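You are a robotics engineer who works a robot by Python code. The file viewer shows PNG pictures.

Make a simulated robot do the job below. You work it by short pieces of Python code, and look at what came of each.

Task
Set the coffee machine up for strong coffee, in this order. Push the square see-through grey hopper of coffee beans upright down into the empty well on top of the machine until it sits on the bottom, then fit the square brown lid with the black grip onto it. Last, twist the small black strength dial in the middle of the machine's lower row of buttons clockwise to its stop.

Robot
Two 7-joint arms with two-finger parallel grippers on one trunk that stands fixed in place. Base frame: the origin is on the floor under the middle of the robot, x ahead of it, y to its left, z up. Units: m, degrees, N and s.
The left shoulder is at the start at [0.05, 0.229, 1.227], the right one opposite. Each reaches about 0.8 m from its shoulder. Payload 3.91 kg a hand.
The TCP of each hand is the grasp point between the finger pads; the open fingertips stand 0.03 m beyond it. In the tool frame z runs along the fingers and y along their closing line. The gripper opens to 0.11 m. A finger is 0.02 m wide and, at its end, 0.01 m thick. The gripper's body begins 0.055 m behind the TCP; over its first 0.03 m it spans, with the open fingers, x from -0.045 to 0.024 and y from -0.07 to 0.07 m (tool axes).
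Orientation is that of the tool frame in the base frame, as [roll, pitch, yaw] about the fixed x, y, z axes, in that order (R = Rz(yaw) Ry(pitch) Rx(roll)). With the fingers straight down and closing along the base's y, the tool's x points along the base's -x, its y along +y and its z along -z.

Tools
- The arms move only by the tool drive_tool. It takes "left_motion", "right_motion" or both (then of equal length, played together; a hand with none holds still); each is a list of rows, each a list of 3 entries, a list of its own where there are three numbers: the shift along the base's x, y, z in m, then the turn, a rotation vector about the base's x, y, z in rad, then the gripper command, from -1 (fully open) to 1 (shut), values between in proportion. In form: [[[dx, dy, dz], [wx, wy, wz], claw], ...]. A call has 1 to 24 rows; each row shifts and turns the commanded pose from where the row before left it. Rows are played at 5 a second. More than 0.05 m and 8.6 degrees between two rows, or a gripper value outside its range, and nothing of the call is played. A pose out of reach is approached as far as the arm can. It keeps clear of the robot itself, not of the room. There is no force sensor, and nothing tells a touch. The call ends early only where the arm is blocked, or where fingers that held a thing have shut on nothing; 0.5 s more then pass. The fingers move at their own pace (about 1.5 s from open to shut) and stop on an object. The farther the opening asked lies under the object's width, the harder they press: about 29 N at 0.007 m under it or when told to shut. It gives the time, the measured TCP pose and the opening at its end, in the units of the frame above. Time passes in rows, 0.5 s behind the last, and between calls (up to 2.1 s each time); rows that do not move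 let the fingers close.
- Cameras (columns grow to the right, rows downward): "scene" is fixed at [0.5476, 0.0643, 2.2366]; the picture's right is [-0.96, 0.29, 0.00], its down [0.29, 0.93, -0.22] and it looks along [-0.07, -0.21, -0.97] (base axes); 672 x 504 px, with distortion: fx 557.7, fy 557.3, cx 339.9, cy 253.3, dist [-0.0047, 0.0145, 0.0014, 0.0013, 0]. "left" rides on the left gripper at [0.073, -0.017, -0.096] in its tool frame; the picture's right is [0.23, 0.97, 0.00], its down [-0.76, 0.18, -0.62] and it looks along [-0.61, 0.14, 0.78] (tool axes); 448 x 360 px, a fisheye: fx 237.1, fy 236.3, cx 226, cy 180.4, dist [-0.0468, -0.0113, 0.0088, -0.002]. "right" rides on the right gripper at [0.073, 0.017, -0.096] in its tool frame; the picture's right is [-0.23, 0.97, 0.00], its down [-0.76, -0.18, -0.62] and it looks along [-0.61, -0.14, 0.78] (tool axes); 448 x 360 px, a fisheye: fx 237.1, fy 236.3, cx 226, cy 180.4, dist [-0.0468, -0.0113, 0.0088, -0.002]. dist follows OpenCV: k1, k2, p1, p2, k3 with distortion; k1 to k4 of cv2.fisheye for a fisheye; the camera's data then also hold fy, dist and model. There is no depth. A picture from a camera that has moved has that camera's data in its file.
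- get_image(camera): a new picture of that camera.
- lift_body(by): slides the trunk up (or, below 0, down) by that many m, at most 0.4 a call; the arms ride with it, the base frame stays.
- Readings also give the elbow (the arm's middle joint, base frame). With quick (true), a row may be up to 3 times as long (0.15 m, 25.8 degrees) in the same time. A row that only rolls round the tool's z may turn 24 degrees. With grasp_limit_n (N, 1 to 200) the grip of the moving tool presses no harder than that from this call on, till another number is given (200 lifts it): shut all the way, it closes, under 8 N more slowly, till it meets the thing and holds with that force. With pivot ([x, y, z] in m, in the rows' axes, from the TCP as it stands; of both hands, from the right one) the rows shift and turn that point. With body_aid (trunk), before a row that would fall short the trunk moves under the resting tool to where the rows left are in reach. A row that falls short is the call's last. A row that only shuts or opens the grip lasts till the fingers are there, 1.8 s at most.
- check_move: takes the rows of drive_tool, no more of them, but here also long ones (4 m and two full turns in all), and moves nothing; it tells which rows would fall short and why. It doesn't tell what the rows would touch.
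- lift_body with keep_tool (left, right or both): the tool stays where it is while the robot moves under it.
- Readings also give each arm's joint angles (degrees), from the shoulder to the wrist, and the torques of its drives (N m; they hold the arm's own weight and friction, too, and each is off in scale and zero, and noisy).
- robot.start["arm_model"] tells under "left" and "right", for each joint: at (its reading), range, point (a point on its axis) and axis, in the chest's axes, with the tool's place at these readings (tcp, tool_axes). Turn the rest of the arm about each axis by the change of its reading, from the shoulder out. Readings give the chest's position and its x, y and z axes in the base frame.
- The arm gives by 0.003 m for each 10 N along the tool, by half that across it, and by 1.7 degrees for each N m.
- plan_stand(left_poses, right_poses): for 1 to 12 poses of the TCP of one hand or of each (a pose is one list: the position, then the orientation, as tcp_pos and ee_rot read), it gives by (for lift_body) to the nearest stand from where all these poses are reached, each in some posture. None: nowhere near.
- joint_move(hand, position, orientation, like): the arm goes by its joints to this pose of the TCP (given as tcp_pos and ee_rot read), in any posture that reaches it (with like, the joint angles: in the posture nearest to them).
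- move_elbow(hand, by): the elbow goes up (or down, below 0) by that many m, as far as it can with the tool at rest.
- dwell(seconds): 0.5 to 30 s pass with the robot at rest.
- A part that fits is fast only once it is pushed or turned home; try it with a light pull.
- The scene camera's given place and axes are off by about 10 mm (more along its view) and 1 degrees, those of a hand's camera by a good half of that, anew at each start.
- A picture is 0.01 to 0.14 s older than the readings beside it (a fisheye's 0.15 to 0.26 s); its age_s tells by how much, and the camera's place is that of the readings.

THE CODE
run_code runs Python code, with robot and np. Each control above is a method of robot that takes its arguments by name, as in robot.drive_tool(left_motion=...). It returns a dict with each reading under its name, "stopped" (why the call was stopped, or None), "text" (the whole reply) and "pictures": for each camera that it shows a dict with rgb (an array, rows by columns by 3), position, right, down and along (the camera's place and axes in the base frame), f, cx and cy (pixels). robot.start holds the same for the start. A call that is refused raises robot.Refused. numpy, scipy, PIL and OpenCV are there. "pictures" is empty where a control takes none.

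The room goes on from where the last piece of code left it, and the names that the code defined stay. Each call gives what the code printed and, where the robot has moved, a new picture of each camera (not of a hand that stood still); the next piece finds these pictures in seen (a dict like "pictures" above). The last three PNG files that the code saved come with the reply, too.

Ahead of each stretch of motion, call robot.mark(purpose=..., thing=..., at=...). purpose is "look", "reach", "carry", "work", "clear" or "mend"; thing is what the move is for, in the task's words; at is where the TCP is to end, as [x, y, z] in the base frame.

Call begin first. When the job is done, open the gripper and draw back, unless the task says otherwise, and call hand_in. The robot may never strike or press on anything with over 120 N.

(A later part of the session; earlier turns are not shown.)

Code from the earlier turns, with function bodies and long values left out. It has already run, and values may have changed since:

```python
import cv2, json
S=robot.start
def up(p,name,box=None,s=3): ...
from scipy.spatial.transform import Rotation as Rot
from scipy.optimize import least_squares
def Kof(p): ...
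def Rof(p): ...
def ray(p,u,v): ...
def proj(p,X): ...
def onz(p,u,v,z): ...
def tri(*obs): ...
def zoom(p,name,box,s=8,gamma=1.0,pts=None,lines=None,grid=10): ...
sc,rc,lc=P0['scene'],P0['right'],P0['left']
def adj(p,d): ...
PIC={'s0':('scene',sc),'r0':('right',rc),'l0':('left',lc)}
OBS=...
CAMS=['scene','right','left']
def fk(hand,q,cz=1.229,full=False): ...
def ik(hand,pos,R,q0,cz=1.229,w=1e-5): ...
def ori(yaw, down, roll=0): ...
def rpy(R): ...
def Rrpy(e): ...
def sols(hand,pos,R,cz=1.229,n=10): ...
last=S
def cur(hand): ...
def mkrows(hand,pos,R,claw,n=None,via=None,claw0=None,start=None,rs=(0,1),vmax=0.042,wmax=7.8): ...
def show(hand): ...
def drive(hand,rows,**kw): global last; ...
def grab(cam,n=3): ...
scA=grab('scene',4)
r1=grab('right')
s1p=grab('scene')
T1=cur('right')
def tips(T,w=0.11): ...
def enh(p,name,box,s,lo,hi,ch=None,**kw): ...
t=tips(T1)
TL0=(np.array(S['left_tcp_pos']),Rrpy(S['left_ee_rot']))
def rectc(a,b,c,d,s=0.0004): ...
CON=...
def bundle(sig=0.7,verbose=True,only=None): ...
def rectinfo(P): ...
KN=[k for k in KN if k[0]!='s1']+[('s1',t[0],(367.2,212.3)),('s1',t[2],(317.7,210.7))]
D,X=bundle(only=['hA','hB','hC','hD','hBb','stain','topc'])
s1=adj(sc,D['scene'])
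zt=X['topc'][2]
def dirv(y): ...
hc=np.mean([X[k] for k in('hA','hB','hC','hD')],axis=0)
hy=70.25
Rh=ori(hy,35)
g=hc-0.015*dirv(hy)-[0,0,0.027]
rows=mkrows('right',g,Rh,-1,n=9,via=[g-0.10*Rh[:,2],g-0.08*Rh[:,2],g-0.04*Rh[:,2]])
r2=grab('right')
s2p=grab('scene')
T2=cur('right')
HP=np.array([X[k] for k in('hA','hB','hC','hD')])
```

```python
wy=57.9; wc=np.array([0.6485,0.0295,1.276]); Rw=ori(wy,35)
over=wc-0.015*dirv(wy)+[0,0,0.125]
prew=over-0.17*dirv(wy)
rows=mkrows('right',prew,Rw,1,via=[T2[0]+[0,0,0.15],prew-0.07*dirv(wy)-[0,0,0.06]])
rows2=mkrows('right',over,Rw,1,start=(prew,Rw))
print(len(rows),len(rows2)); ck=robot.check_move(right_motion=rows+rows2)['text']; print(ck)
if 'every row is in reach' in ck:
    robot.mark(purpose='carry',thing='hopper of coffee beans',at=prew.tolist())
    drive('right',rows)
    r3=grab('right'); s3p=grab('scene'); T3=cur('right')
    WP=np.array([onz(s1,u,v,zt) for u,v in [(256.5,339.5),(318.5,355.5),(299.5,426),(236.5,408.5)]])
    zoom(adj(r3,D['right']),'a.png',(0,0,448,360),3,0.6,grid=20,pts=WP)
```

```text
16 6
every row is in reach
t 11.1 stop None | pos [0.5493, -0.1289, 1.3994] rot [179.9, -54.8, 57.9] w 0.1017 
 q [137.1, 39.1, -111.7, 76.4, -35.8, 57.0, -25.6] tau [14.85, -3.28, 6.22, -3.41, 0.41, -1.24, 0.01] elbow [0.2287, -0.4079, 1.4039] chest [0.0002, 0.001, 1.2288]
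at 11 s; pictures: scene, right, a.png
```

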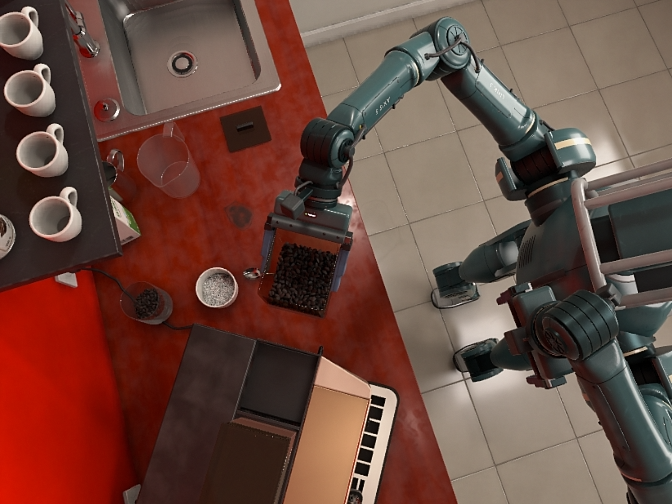

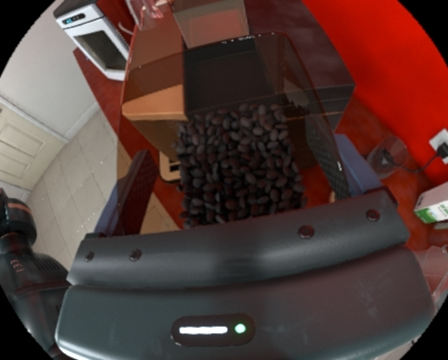

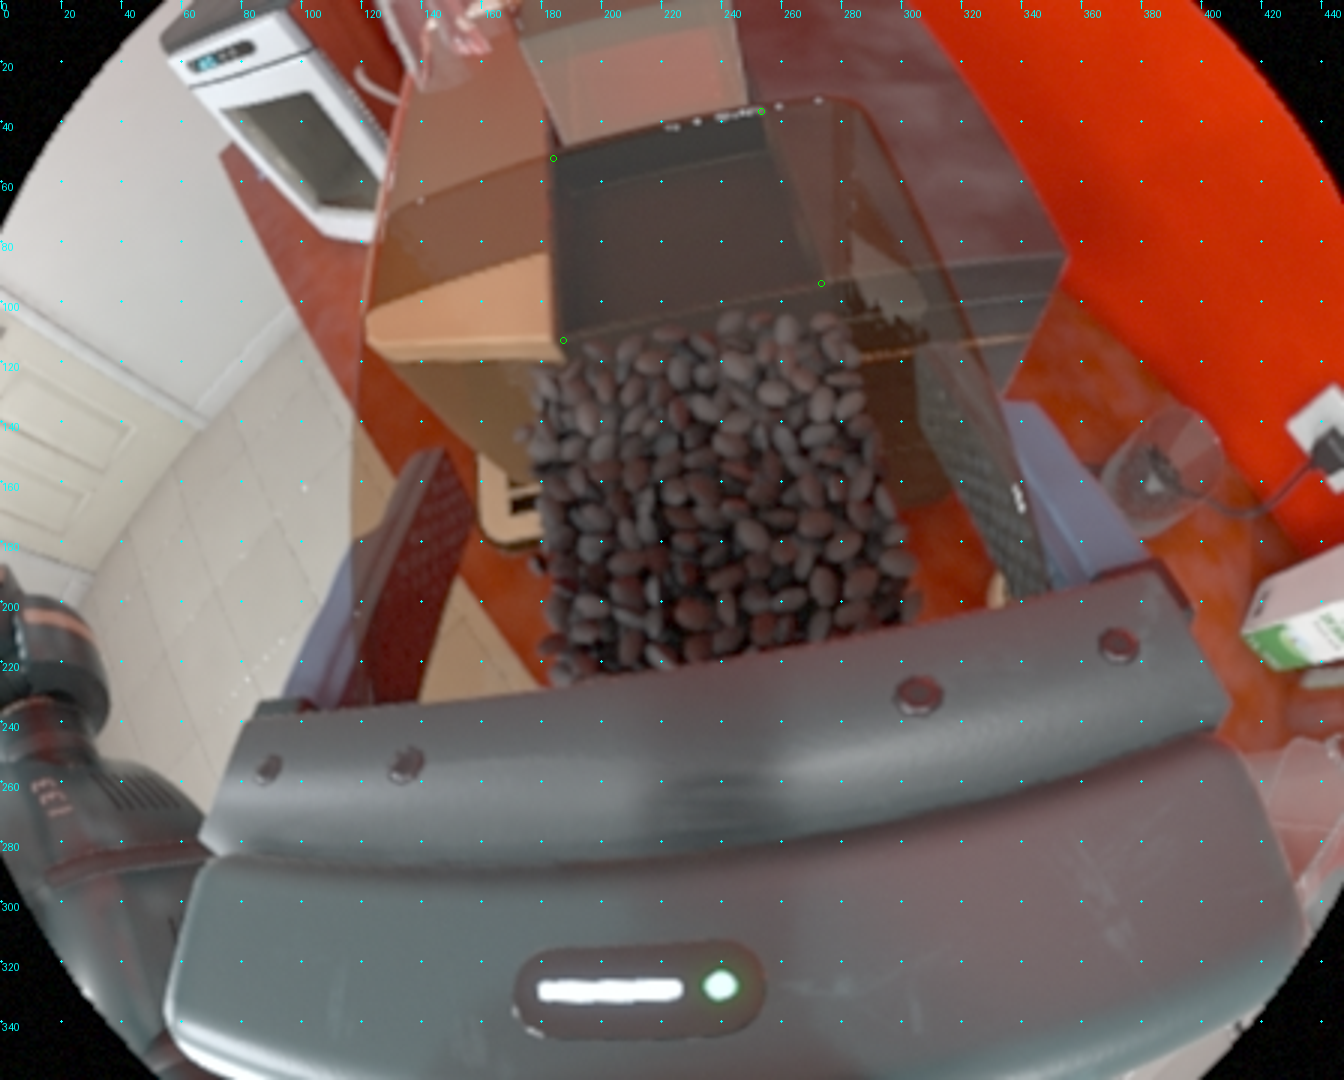

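```python
r3=grab('right',8)
enh(adj(r3,D['right']),'a.png',(170,20,300,130),10,np.array([15,15,15]),np.array([70,60,60]),pts=WP)
enh(adj(scA,D['scene']),'b.png',(222,325,335,445),10,np.array([10,10,10]),np.array([110,100,100]),pts=WP)
HPt=(HP-T2[0])@T2[1]
HP3=T3[0]+HPt@T3[1].T
zoom(adj(s3p,D['scene']),'c.png',(245,205,365,325),9,0.6,pts=np.vstack([tips(T3,0.1017),HP3]))
```

```text
at 11 s; pictures: a.png, b.png, c.png
```

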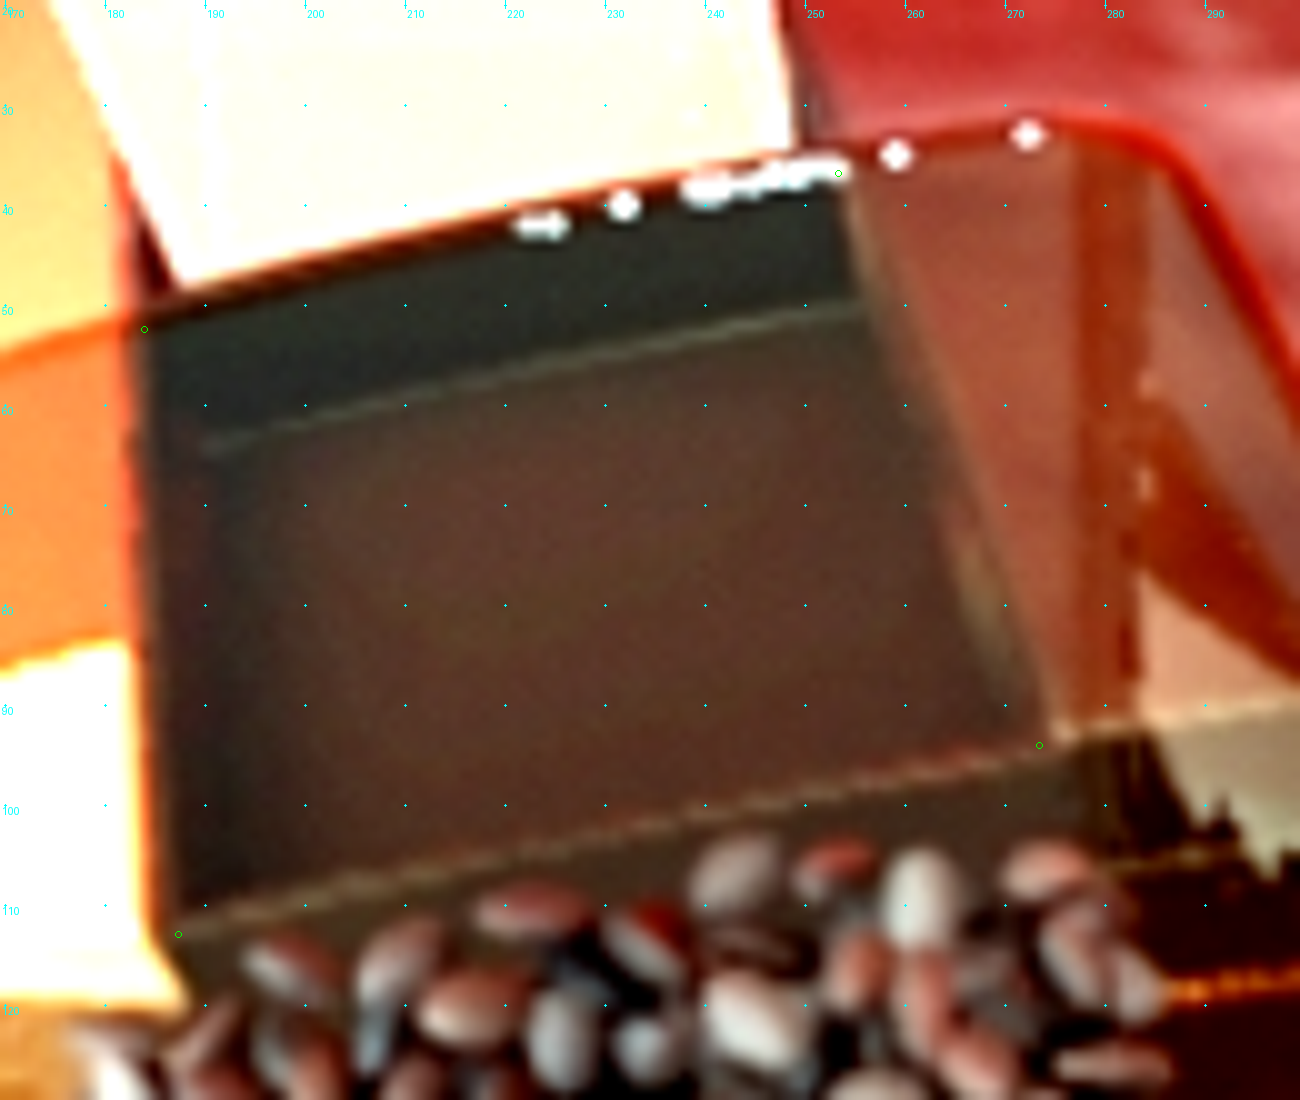

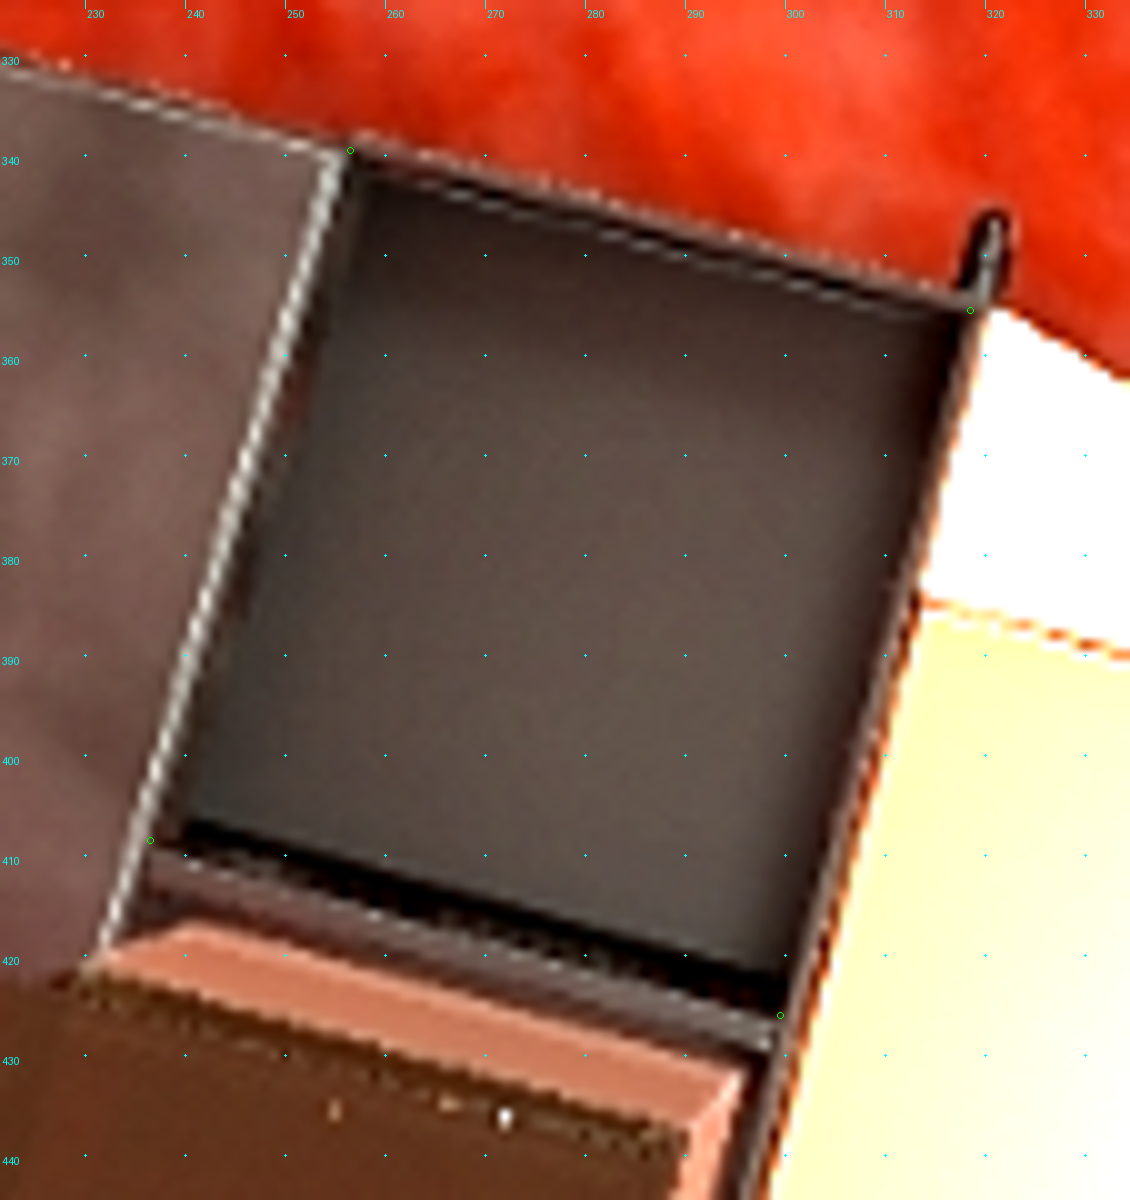

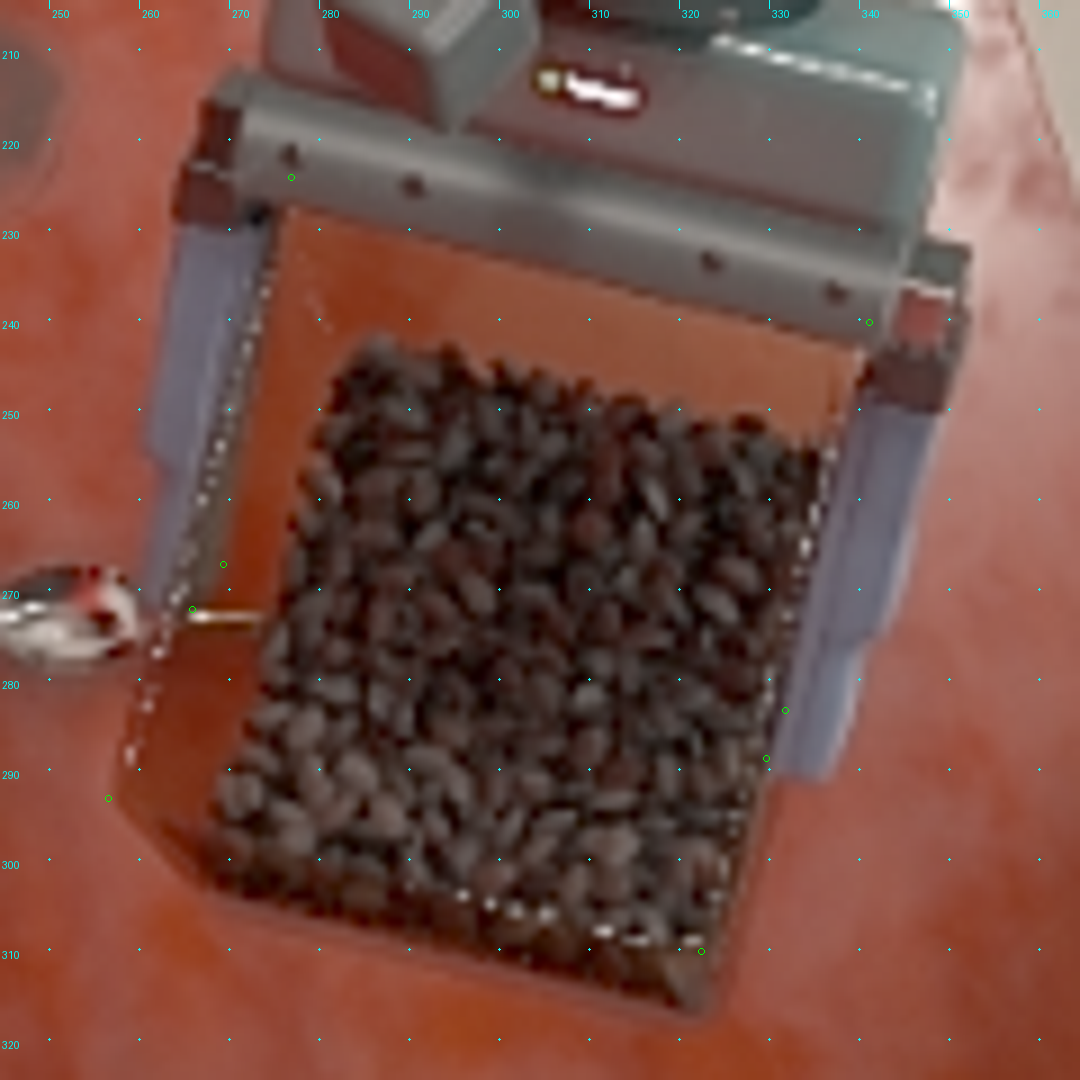

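```python
def intool(p,T):
    q=dict(p); q['position']=(np.array(p['position'])-T[0])@T[1]
    for k in('right','down','along'): q[k]=np.array(p[k])@T[1]
    return q
PIC.update({'r2':('right',r2),'r3':('right',r3),'s2':('scene',s2p),'s3':('scene',s3p),
 'tr':('right',intool(r3,T3)),'ts1':('scene',intool(s1p,T1)),'ts2':('scene',intool(s2p,T2)),'ts3':('scene',intool(s3p,T3))})
OBS.update({'wfb':[('s0',239.5,406),('r3',256,50)],'wff':[('s0',299.8,422),('r3',189.5,64.3)],
 'wnb':[('s0',256,339.2),('r3',274.5,93.3)],'wnf':[('s0',318.7,355.2),('r3',186.5,112.3)],
 'mb':[('s0',193.5,323.5),('r3',355,85)],'pl':[('s0',313,384.5),('r3',183,83.5)],
 'led':[('tr',239.7,328),('ts1',340,160.5),('ts2',337.3,213.3),('ts3',305.4,213.8)],
 'scr1':[('tr',372.5,214.8),('ts1',321.4,171.2),('ts2',319.5,222.8),('ts3',276.7,221.8)],
 'scr4':[('tr',89,256),('ts1',364.6,172.4),('ts2',360.5,224.5),('ts3',337.4,237)],
 'tC':[('tr',123.5,72.5),('ts3',323.3,310.5),('ts2',361.5,274.7)],
 'tD':[('tr',285.5,31.3),('ts3',256.2,294),('ts2',315.5,273)]})
OBS['topc'].append(('r3',122,103.5))
KN+= [('s2',tips(T2,.1017)[0],(361.2,261.2)),('s2',tips(T2,.1017)[2],(316.5,259.6)),('s3',tips(T3,.1017)[0],(329.8,290.3))]
CON.append(lambda X:np.array([X['wfb'][2]-X['wff'][2],X['wnb'][2]-X['wnf'][2],X['mb'][2]-X['wnb'][2]])/0.001)
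D,X=bundle(only=['hA','hB','hC','hD','hBb','stain','topc','wfb','wff','wnb','wnf','mb','pl','led','scr1','scr4','tC','tD','dial'])
s1=adj(sc,D['scene']); zt=(X['wnb'][2]+X['wnf'][2])/2
WP=np.array([onz(s1,u,v,zt) for u,v in [(256,339.2),(318.7,355.2),(299.7,426.3),(236.8,409.3)]]); rectinfo(WP)
zf=(X['wfb'][2]+X['wff'][2])/2
WF=np.array([onz(s1,u,v,zf) for u,v in [(258,341.5),(318.7,357.5),(300.3,422),(239.5,406)]]); rectinfo(WF)
rectinfo([X[k] for k in('hA','hB','hC','hD')]); rectinfo([X[k] for k in('L4','L1','L2','L3')])
R0=ori(0,35); print('held far corners rel TCP',R0@X['tC'],R0@X['tD'])
HP=np.array([X[k] for k in('hA','hB','hC','hD')]); print('centre rel TCP',R0@((HP.mean(0)-T2[0])@T2[1]))
```

```text
scene [-0.002  -0.0062  0.0032 -0.0018  0.0009  0.0077]
right [-0.0007  0.0015 -0.0027 -0.0123  0.0079  0.0078]
left [ 0.0014  0.0045  0.007   0.0046  0.0016 -0.0034]
hA [ 0.4931 -0.2807  1.0266] sd [0.0006 0.0006 0.0009] [('s0', [0.6, 0.1]), ('r0', [-0.8, -0.0]), ('l0', [-0.1, 0.7]), ('r1', [-0.1, -0.5])]
hB [ 0.399  -0.2469  1.0266] sd [0.0005 0.0007 0.0009] [('s0', [0.1, 0.3]), ('r0', [-0.3, 1.4]), ('l0', [0.2, -0.2]), ('r1', [-0.2, 0.5])]
hC [ 0.4356 -0.1451  1.0267] sd [0.0007 0.0009 0.0009] [('s0', [-0.9, 0.6]), ('r0', [0.3, 0.6]), ('r1', [-0.5, 0.4])]
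hD [ 0.5296 -0.1788  1.0267] sd [0.0007 0.0009 0.0009] [('s0', [-0.1, 0.4]), ('r0', [-0.4, 0.1]), ('r1', [0.1, 0.4])]
hBb [ 0.4024 -0.2485  0.9104] sd [0.0009 0.0011 0.0021] [('r0', [0.4, -0.8]), ('l0', [0.2, -0.4]), ('r1', [0.5, 0.1])]
stain [ 0.6649 -0.3979  0.9098] sd [0.0021 0.0012 0.0022] [('s0', [1.4, 0.1]), ('r0', [-0.7, -0.6]), ('l0', [0.9, 1.1]), ('r1', [1.1, -0.1])]
topc [0.5121 0.1017 1.2786] sd [0.0009 0.0014 0.0017] [('s0', [0.4, 0.3]), ('r0', [0.4, 0.8]), ('r3', [0.5, 0.6])]
dial [0.5328 0.1473 1.1196] sd [0.004  0.0024 0.0051] [('l0', [-0.0, 0.2]), ('r0', [-0.1, -0.2])]
wfb [0.7243 0.0463 1.2499] sd [0.0014 0.0014 0.002 ] [('s0', [0.2, -0.1]), ('r3', [0.1, -0.4])]
wff [0.633  0.103  1.2501] sd [0.0012 0.0016 0.002 ] [('s0', [0.7, 0.2]), ('r3', [0.7, -0.0])]
wnb [ 0.664  -0.0503  1.2782] sd [0.0011 0.001  0.0018] [('s0', [-0.0, 0.2]), ('r3', [0.0, 0.2])]
wnf [0.5702 0.0076 1.2784] sd [0.0008 0.0012 0.0018] [('s0', [0.0, 0.3]), ('r3', [0.1, 0.2])]
mb [ 0.7588 -0.1101  1.2777] sd [0.0017 0.001  0.0019] [('s0', [-0.1, -0.8]), ('r3', [-0.3, -0.5])]
pl [0.5939 0.0501 1.2797] sd [0.0009 0.0015 0.0022] [('s0', [-0.4, 0.0]), ('r3', [-0.3, 0.2])]
led [ 0.0241  0.007  -0.0858] sd [0.0036 0.0006 0.0011] [('tr', [-0.0, -0.0]), ('ts1', [0.4, 0.3]), ('ts2', [-0.1, 0.2]), ('ts3', [-0.1, -0.5])]
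scr1 [ 0.0219  0.046  -0.0616] sd [0.0018 0.001  0.0013] [('tr', [0.0, 0.0]), ('ts1', [0.4, 0.1]), ('ts2', [-0.4, 0.2]), ('ts3', [0.1, -0.1])]
scr4 [ 0.0219 -0.0453 -0.0618] sd [0.0009 0.0009 0.0008] [('tr', [0.0, -0.0]), ('ts1', [0.1, 0.0]), ('ts2', [0.1, 0.0]), ('ts3', [-0.1, -0.1])]
tC [ 0.0617 -0.0511  0.0402] sd [0.0006 0.0007 0.0012] [('tr', [-0.2, 0.2]), ('ts3', [-0.5, 0.5]), ('ts2', [-0.3, -0.4])]
tD [0.0616 0.0492 0.0412] sd [0.0006 0.0006 0.0013] [('tr', [0.2, -0.0]), ('ts3', [0.2, 0.2]), ('ts2', [0.2, -0.1])]
[('r1', [-0.1, -0.8]), ('r1', [0.6, 0.1]), ('r1', [0.2, 0.1]), ('r1', [-0.4, -0.3]), ('l0', [0.1, -0.9]), ('l0', [0.2, 0.9]), ('l0', [0.0, -0.6]), ('l0', [-0.4, 1.1]), ('s1', [0.0, -0.4]), ('s1', [-0.2, -0.2]), ('s2', [-0.1, -0.3]), ('s2', [0.0, -0.5]), ('s3', [-0.1, -0.5])]
centre [0.6482 0.0286 1.2783] sides 0.109 0.1186 yaws [-31.7694  58.2261]
centre [0.6487 0.0274 1.25  ] sides 0.1086 0.112 yaws [-31.819   57.3537]
centre [ 0.4643 -0.2129  1.0267] sides 0.0999 0.1082 yaws [-19.7513  70.2769]
centre [ 0.591  -0.6147  0.9162] sides 0.1106 0.1031 yaws [ 0.1296 90.0997]
held far corners rel TCP [0.0683 0.0511 0.0275] [ 0.069  -0.0492  0.0268]
centre rel TCP [0.0148 0.0009 0.0267]
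at 11 s; pictures: none, as the robot has not moved
```

```python
wy=58.05; wc=np.array([0.6484,0.0283,1.2783]); Rw=ori(wy,35)
txy=wc-0.0148*dirv(wy)-0.0005*dirv(wy+90)
ab=np.r_[txy[:2],1.377]
rows=mkrows('right',ab,Rw,1,n=9,via=[np.r_[txy[:2],1.405]-0.04*dirv(wy),np.r_[txy[:2],1.405]])
print((T3[0]+np.cumsum([r[0] for r in rows],0)))
ck=robot.check_move(right_motion=rows+[[[0,0,-0.045],[0,0,0],1]])['text']; print(ck)
if 'every row is in reach' in ck:
    robot.mark(purpose='carry',thing='hopper of coffee beans',at=ab.tolist())
    drive('right',rows)
    r4=grab('right',6); s4p=grab('scene'); T4=cur('right'); print(T4[0]-ab)
    def hop(T,dz=0):
        R=T[1]@R0.T; return np.array([T[0]+R@[0.0148+sx*0.055,sy*0.051,0.027+dz] for sx,sy in[(1,1),(1,-1),(-1,-1),(-1,1),(1,1)]])
    zoom(adj(r4,D['right']),'a.png',(90,0,380,240),4,0.55,grid=20,pts=WP,lines=[hop(T4,-0.117)])
    zoom(adj(s4p,D['scene']),'b.png',(205,310,345,455),8,0.55,pts=WP,lines=[hop(T4,-0.117)])
```

```text
[[ 0.5548 -0.1202  1.3998]
 [ 0.5702 -0.0961  1.401 ]
 [ 0.591  -0.0635  1.4021]
 [ 0.6084 -0.0362  1.4022]
 [ 0.6216 -0.0153  1.4008]
 [ 0.6311 -0.0003  1.3976]
 [ 0.6372  0.0094  1.3923]
 [ 0.6402  0.0143  1.385 ]
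 [ 0.6409  0.0154  1.3792]
 [ 0.641   0.0155  1.377 ]]
every row is in reach
t 13.3 stop None | pos [0.6426, 0.0163, 1.3766] rot [-179.5, -55.2, 57.7] w 0.1017 
 q [124.2, 8.7, -109.9, 43.2, -31.9, 55.7, -29.4] tau [18.25, 1.35, 5.05, -3.9, 0.59, -1.04, -0.05] elbow [0.3111, -0.2591, 1.395] chest [0.0003, 0.001, 1.2285]
[ 0.0016  0.0008 -0.0004]
at 13 s; pictures: scene, right, a.png, b.png
```

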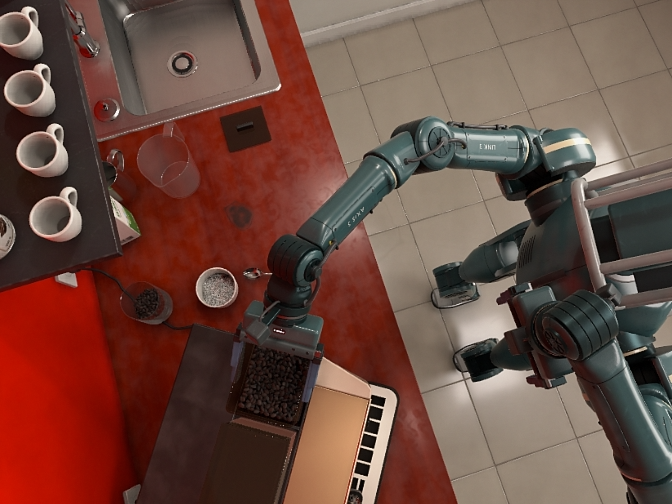

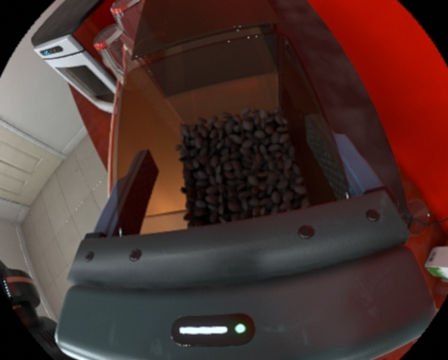

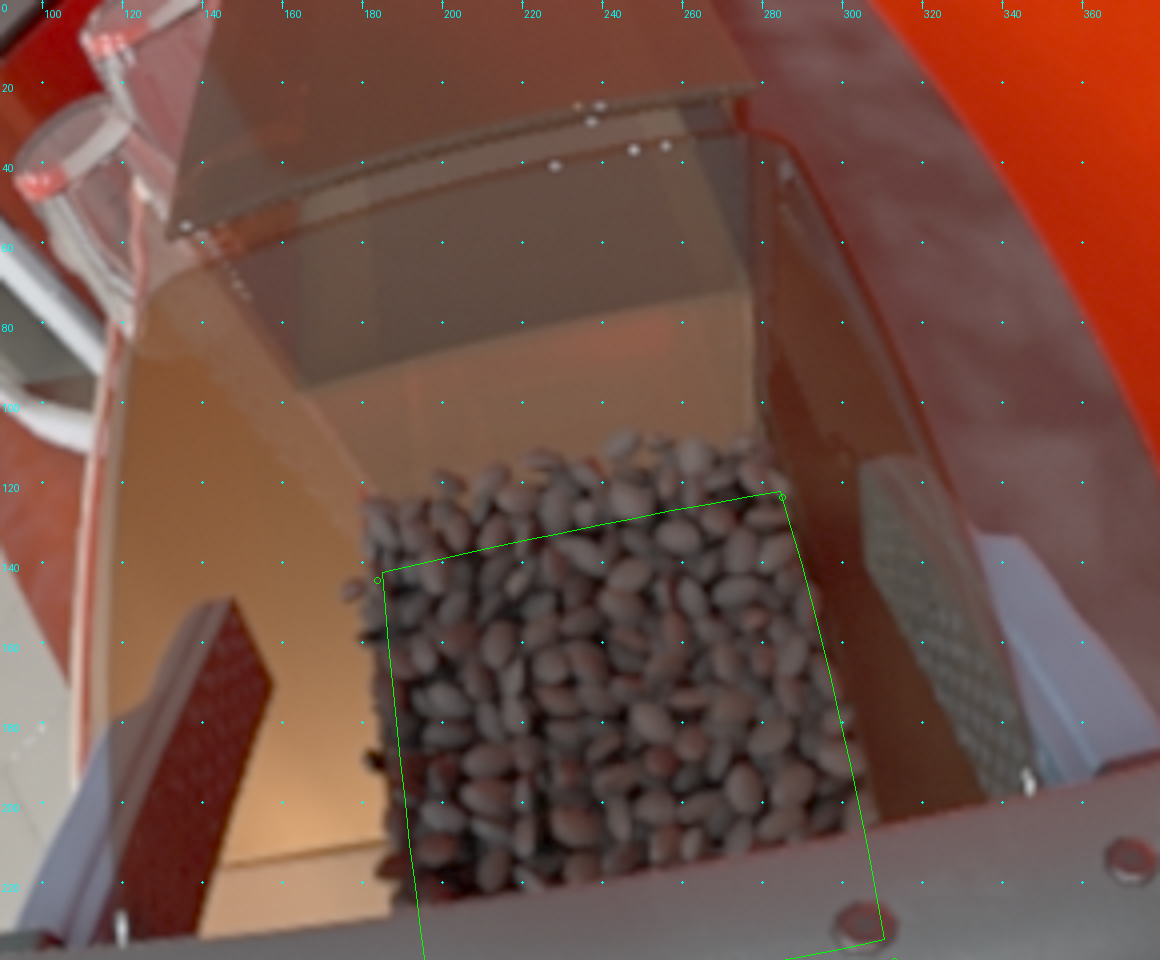

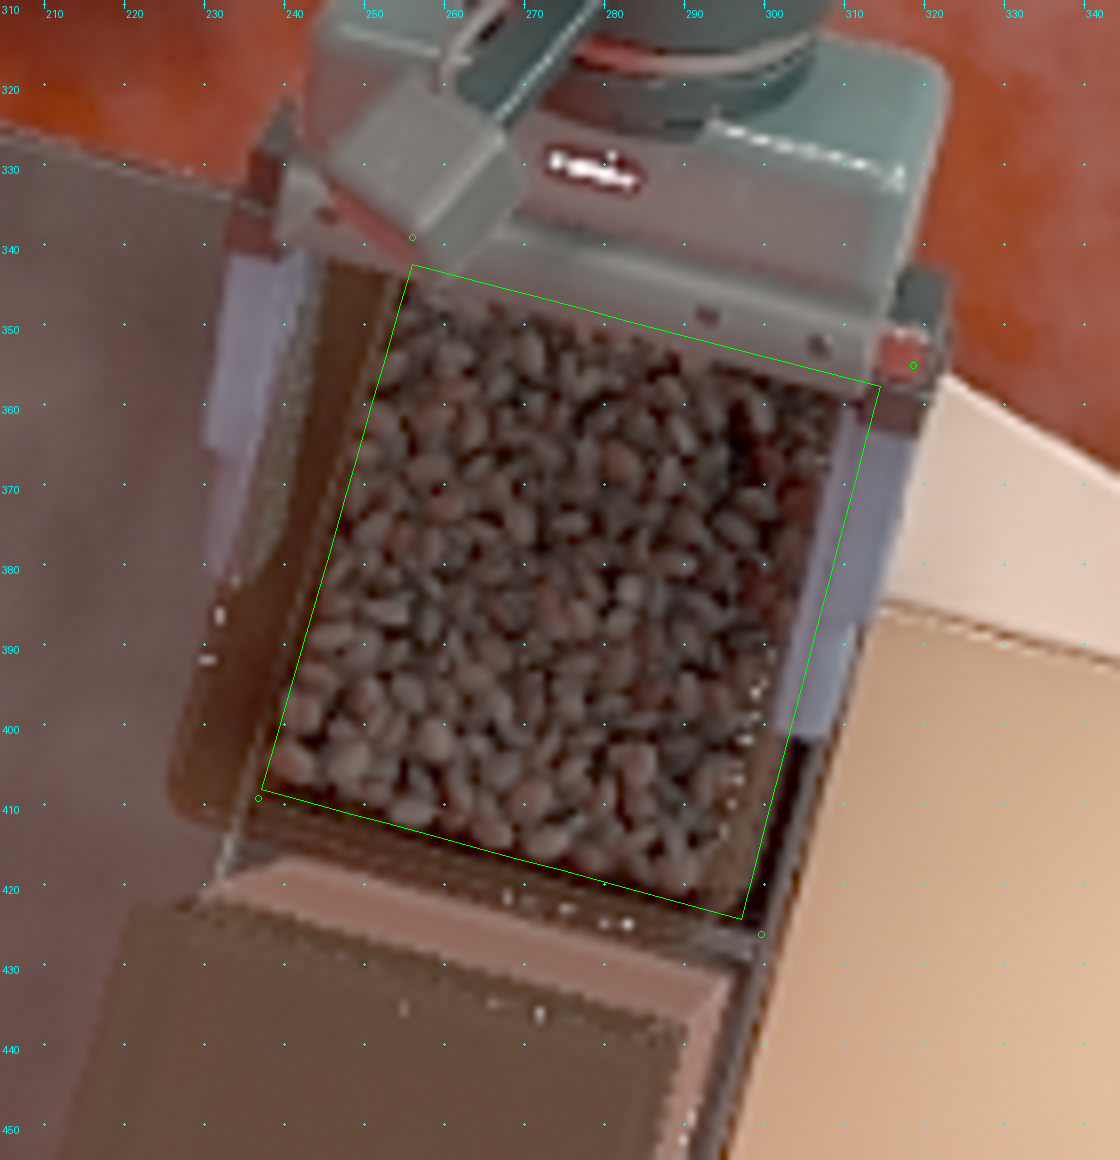

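```python
def gray(p): 
    a=np.asarray(p['rgb']).astype(np.float32).mean(2); a=np.log(a+8); return a-cv2.GaussianBlur(a,(0,0),5)
def match(pa,pb,u,v,h=12,s=10):
    A,B=gray(pa),gray(pb); m=cv2.matchTemplate(B[v-h-s:v+h+s+1,u-h-s:u+h+s+1],A[v-h:v+h+1,u-h:u+h+1],cv2.TM_CCOEFF_NORMED)
    j,i=np.unravel_index(m.argmax(),m.shape); f=lambda a,b,c:0.5*(a-c)/(a-2*b+c)
    if 0<i<2*s and 0<j<2*s: return np.array([i-s+f(*m[j,i-1:i+2]),j-s+f(*m[j-1:j+2,i]),m.max()])
    return np.array([i-s,j-s,m.max()])
for uv in [(200,140),(235,130),(265,125),(205,200),(240,190),(280,185),(240,160)]:
    print(uv,match(r2,r3,*uv).round(2),match(r2,r4,*uv).round(2))
for nm,p,T in(('a.png',r2,T2),('b.png',r3,T3),('c.png',r4,T4)):
    zoom(adj(p,D['right']),nm,(105,15,355,235),5,0.55,grid=20,pts=hop(T))
```

```text
(200, 140) [-0.45 -1.36  0.86] [2.15 1.95 0.83]
(235, 130) [-0.19 -1.47  0.86] [1.81 1.72 0.81]
(265, 125) [ 0.74 -1.06  0.84] [1.87 2.03 0.8 ]
(205, 200) [-0.86 -0.83  0.84] [2.3  1.14 0.83]
(240, 190) [-0.43 -0.74  0.86] [1.97 1.3  0.82]
(280, 185) [ 0.25 -0.69  0.91] [1.38 1.56 0.86]
(240, 160) [-0.25 -1.63  0.71] [1.75 1.08 0.75]
at 13 s; pictures: a.png, b.png, c.png
```

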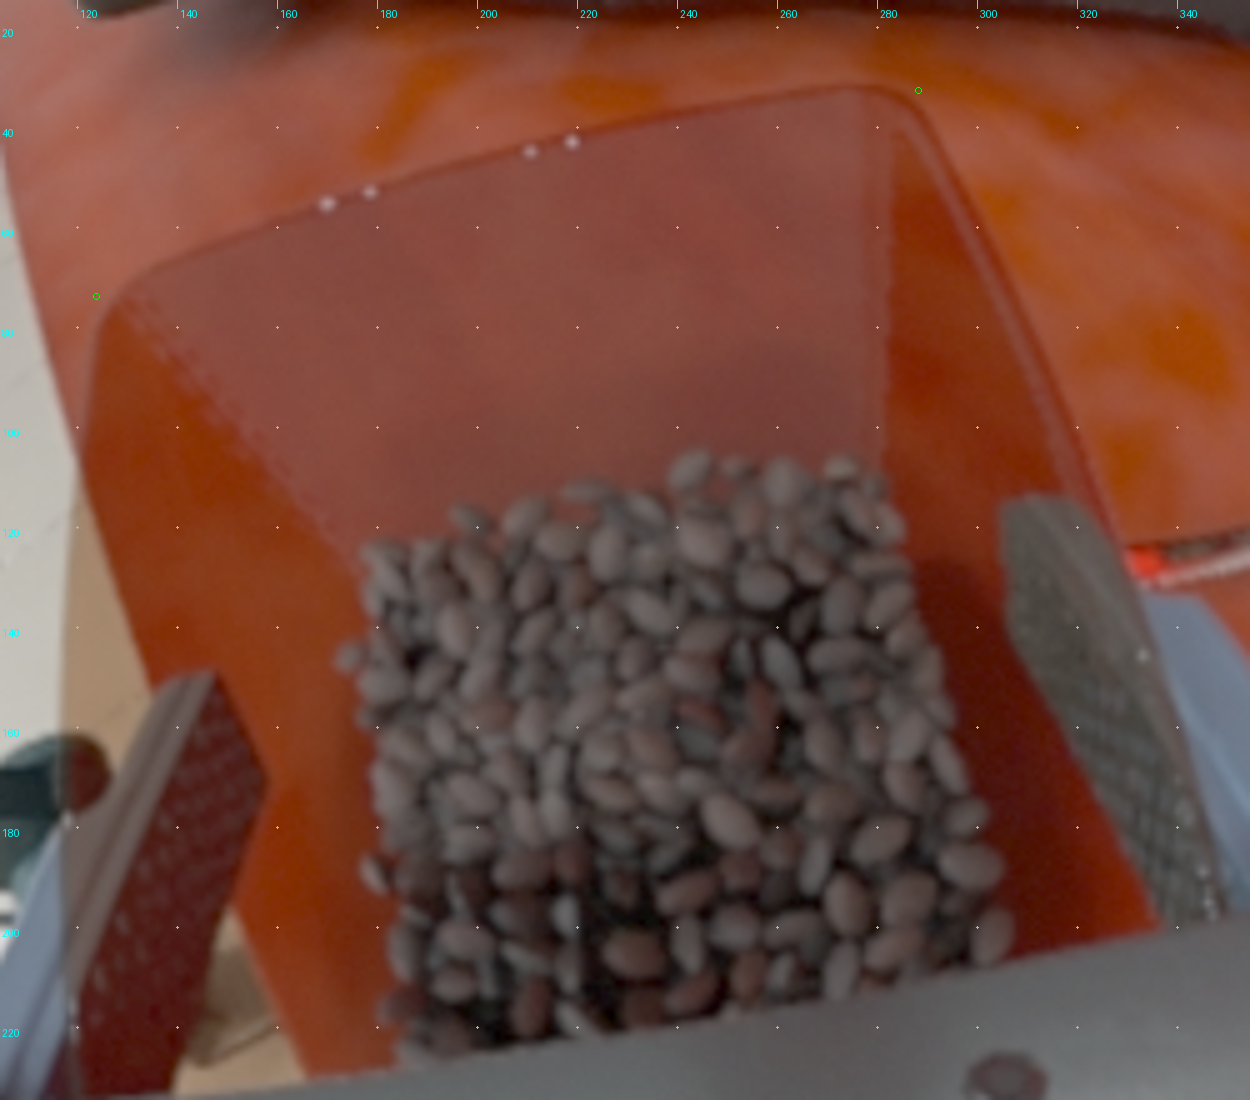

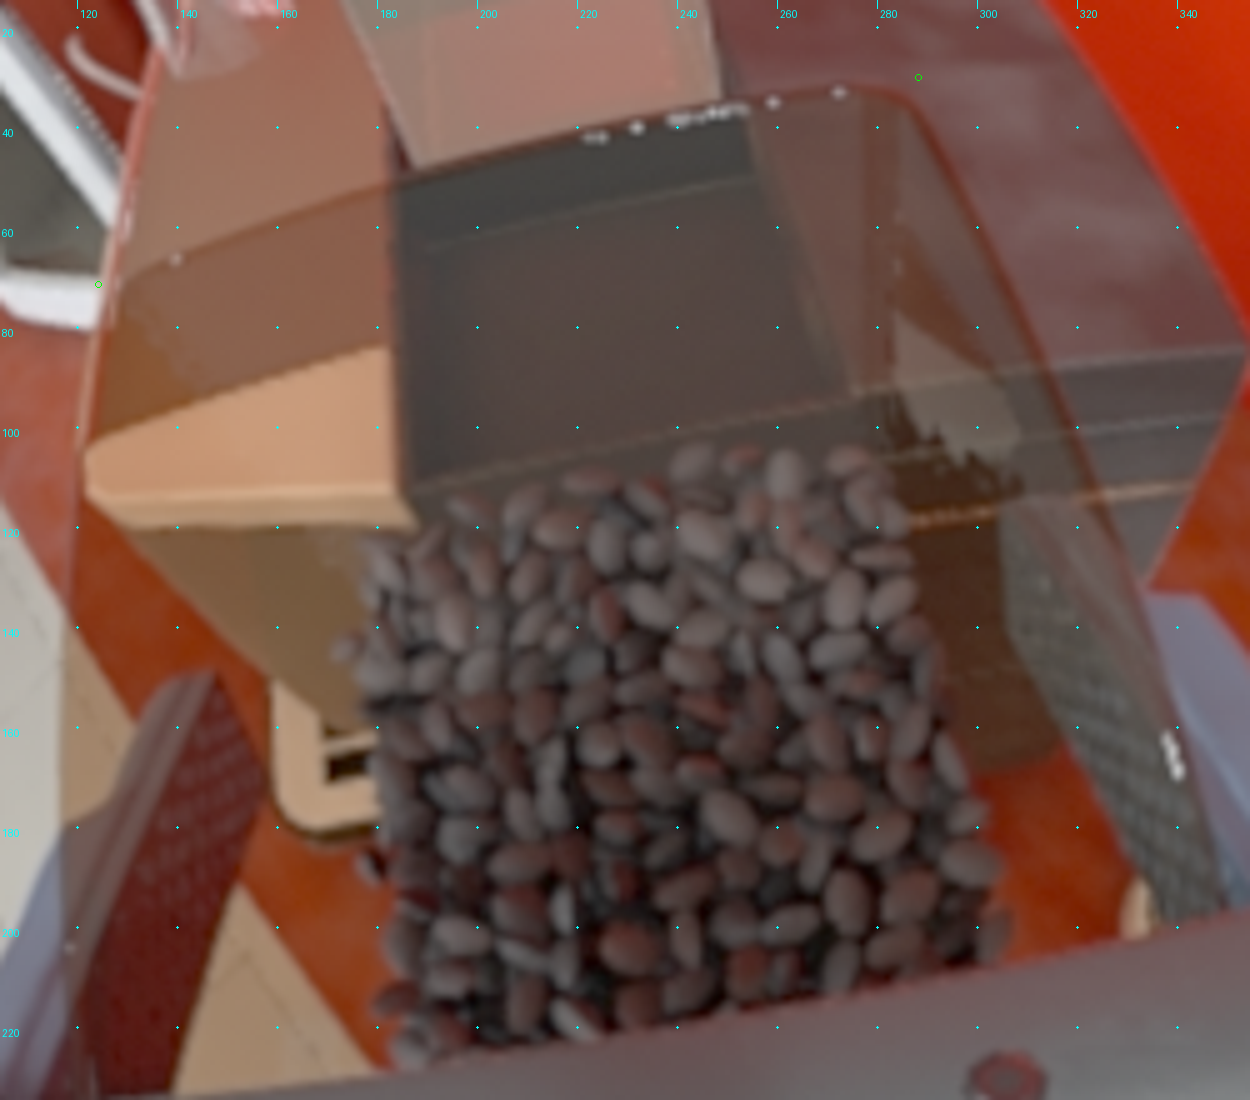

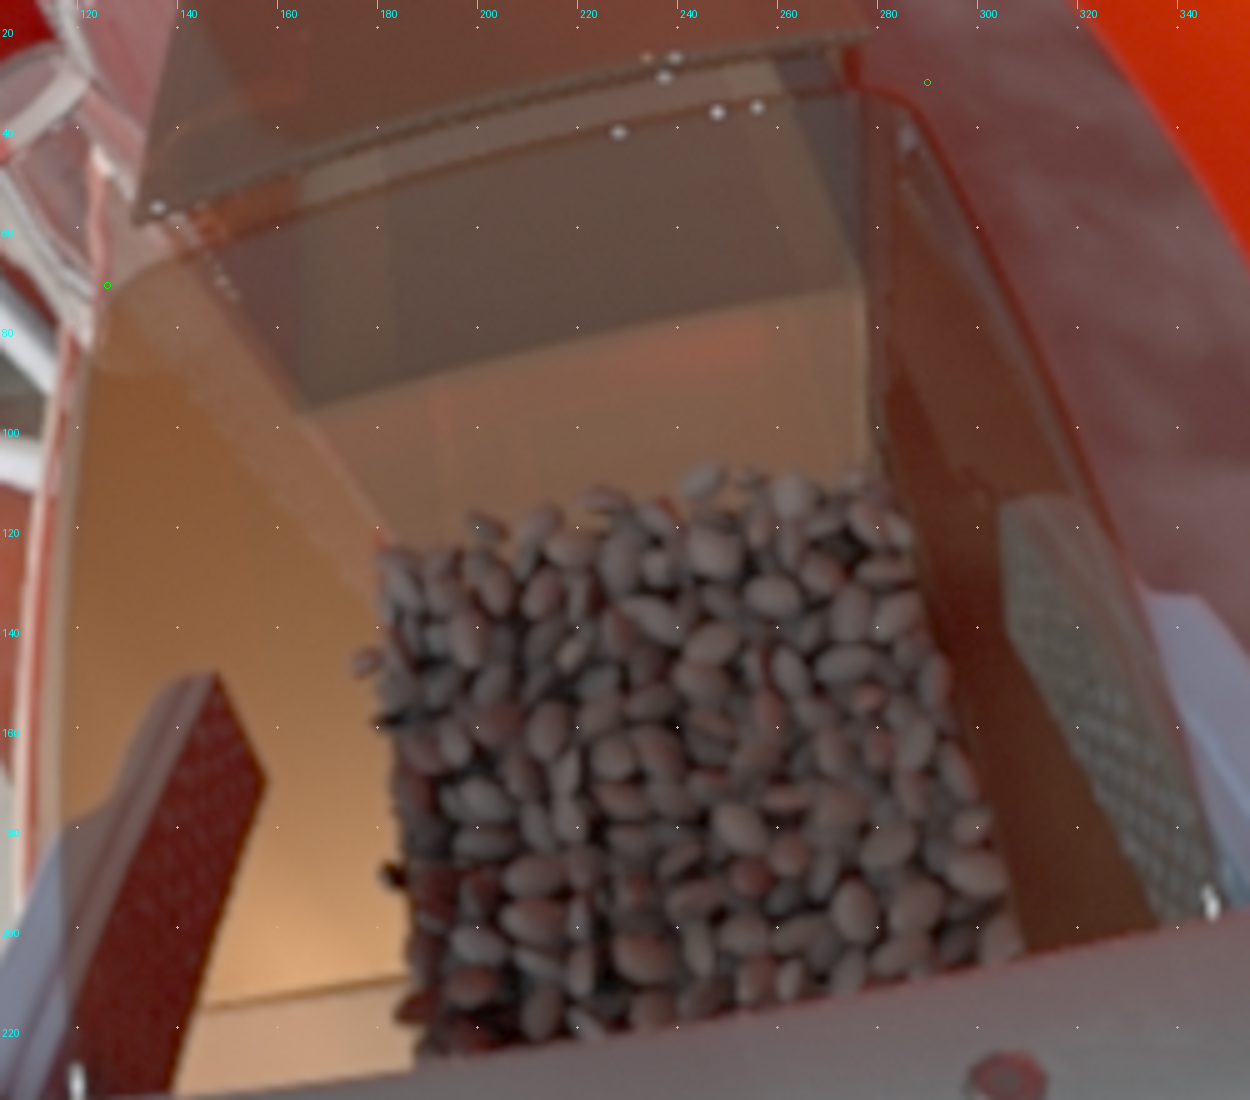

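```python
o=robot.get_image(camera='right'); print(o['text'])
CT={'right':intool(rc,(np.array(S['right_tcp_pos']),Rrpy(S['right_ee_rot']))),'left':intool(lc,TL0)}
def Tof(p,hand='right'):
    R=Rof(p)@Rof(CT[hand]).T; return np.array(p['position'])-R@CT[hand]['position'],R
print(CT['right']['position'],CT['left']['position'])
for p,T in((r1,T1),(r2,T2),(r3,T3),(r4,T4)):
    a=Tof(p); print(a[0],T[0],rpy(a[1]),rpy(T[1]))
```

```text
taken
[ 0.0726  0.0169 -0.0955] [ 0.0726 -0.0165 -0.0963]
[ 0.4227 -0.3173  1.0642] [ 0.4236 -0.3172  1.0631] [-179.9849  -54.9788   70.6942] [-180.   -54.9   70.7]
[ 0.4601 -0.2253  1.0006] [ 0.4601 -0.2271  1.    ] [179.929  -55.0664  70.2458] [-180.   -55.    70.1]
[ 0.5485 -0.1281  1.3992] [ 0.5493 -0.1289  1.3994] [-179.9573  -54.9603   57.8551] [179.9 -54.8  57.9]
[0.6407 0.0178 1.3774] [0.6426 0.0163 1.3766] [-179.7977  -55.2072   57.779 ] [-179.5  -55.2   57.7]
at 13 s; pictures: none, as the robot has not moved
```

```python
q=adj(s4p,D['scene']); T=Tof(r4)
for n,uv in (('led',(274.2,329.6)),('scr1',(245.3,336.3)),('scr4',(306.7,352.7))):
    w=T[0]+T[1]@X[n]; print(n,onz(q,*uv,w[2])-w)
w=tips(T,.1017)[0]; print(onz(q,301.5,401.3,w[2])-w)
print('target',txy, 'now',T[0])
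hb=hop(T,-0.117)[:4].mean(0); print('hopper bottom centre minus well (along, left)',(hb-wc)@dirv(wy),(hb-wc)@dirv(wy+90))
print('neighbour lid corners',tri((q,289.5,437.5),(adj(r4,D['right']),130.5,59.5)),tri((q,220.5,421.5),(adj(r4,D['right']),279,21)))
```

```text
led [-0.0012 -0.0029  0.    ]
scr1 [-0.0006 -0.0031  0.    ]
scr4 [-0.0004 -0.0028  0.    ]
[-0.0011 -0.0014  0.    ]
target [0.641  0.0155 1.2783] now [0.6407 0.0178 1.3774]
hopper bottom centre minus well (along, left) 0.0021922478785401317 0.0011413670840864428
neighbour lid corners (array([0.6421, 0.1113, 1.4034]), array([0.0015, 0.0015])) (array([0.7284, 0.061 , 1.4024]), array([0.0007, 0.0007]))
at 13 s; pictures: none, as the robot has not moved
```

```python
def jac(hand,q):
    p0,Ra=fk(hand,q); J=np.zeros((6,7))
    for i in range(7):
        qq=np.array(q,float); qq[i]+=0.01; p,R=fk(hand,qq); J[:3,i]=(p-p0)/np.radians(.01); J[3:,i]=Rot.from_matrix(R@Ra.T).as_rotvec()/np.radians(.01)
    return J
def force(hand,ref):
    dt=np.array(last[hand+'_joint torques'])-np.array(ref[hand+'_joint torques']); J=jac(hand,last[hand+'_joint angles'])
    return -np.linalg.lstsq(J[:3].T,dt,rcond=None)[0]
ref=last
robot.mark(purpose='work',thing='hopper into the well',at=[0.641,0.016,1.338])
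drive('right',[[[0.0004,-0.0008,-0.004],[0,0,0.003],1],[[0,0,-0.005],[0,0,0],1],[[0,0,-0.004],[0,0,0],1],[[0,0,-0.004],[0,0,0],1]])
F=force('right',ref); print(F)
if abs(F[2])<8 and last['right_tcp_pos'][2]<1.363:
    drive('right',[[[0,0,-0.005],[0,0,0],1]]*4)
    print(force('right',ref))
r5=grab('right'); print(Tof(r5)[0],rpy(Tof(r5)[1]))
zoom(adj(r5,D['right']),'a.png',(105,0,355,235),5,0.55,grid=20,pts=hop(Tof(r5)))
```

```text
t 14.6 stop None | pos [0.6425, 0.0176, 1.3609] rot [-179.7, -55.0, 58.3] w 0.1017 
 q [123.2, 10.2, -110.0, 46.5, -32.5, 53.4, -29.7] tau [18.36, 1.74, 5.26, -3.91, 0.55, -1.04, -0.07] elbow [0.3115, -0.2663, 1.389] chest [0.0003, 0.0011, 1.2285]
[ 0.6125  0.6826 -0.2222]
t 15.9 stop None | pos [0.6412, 0.0173, 1.3409] rot [-179.7, -55.0, 58.2] w 0.1017 
 q [122.3, 11.9, -110.6, 50.8, -33.4, 50.0, -29.2] tau [18.61, 1.6, 5.7, -3.98, 0.51, -1.04, -0.06] elbow [0.3127, -0.2763, 1.3843] chest [0.0003, 0.0011, 1.2285]
[ 0.6811  0.3081 -0.8041]
[0.6407 0.0178 1.341 ] [-179.5058  -55.1431   58.0036]
at 16 s; pictures: scene, right, a.png
```

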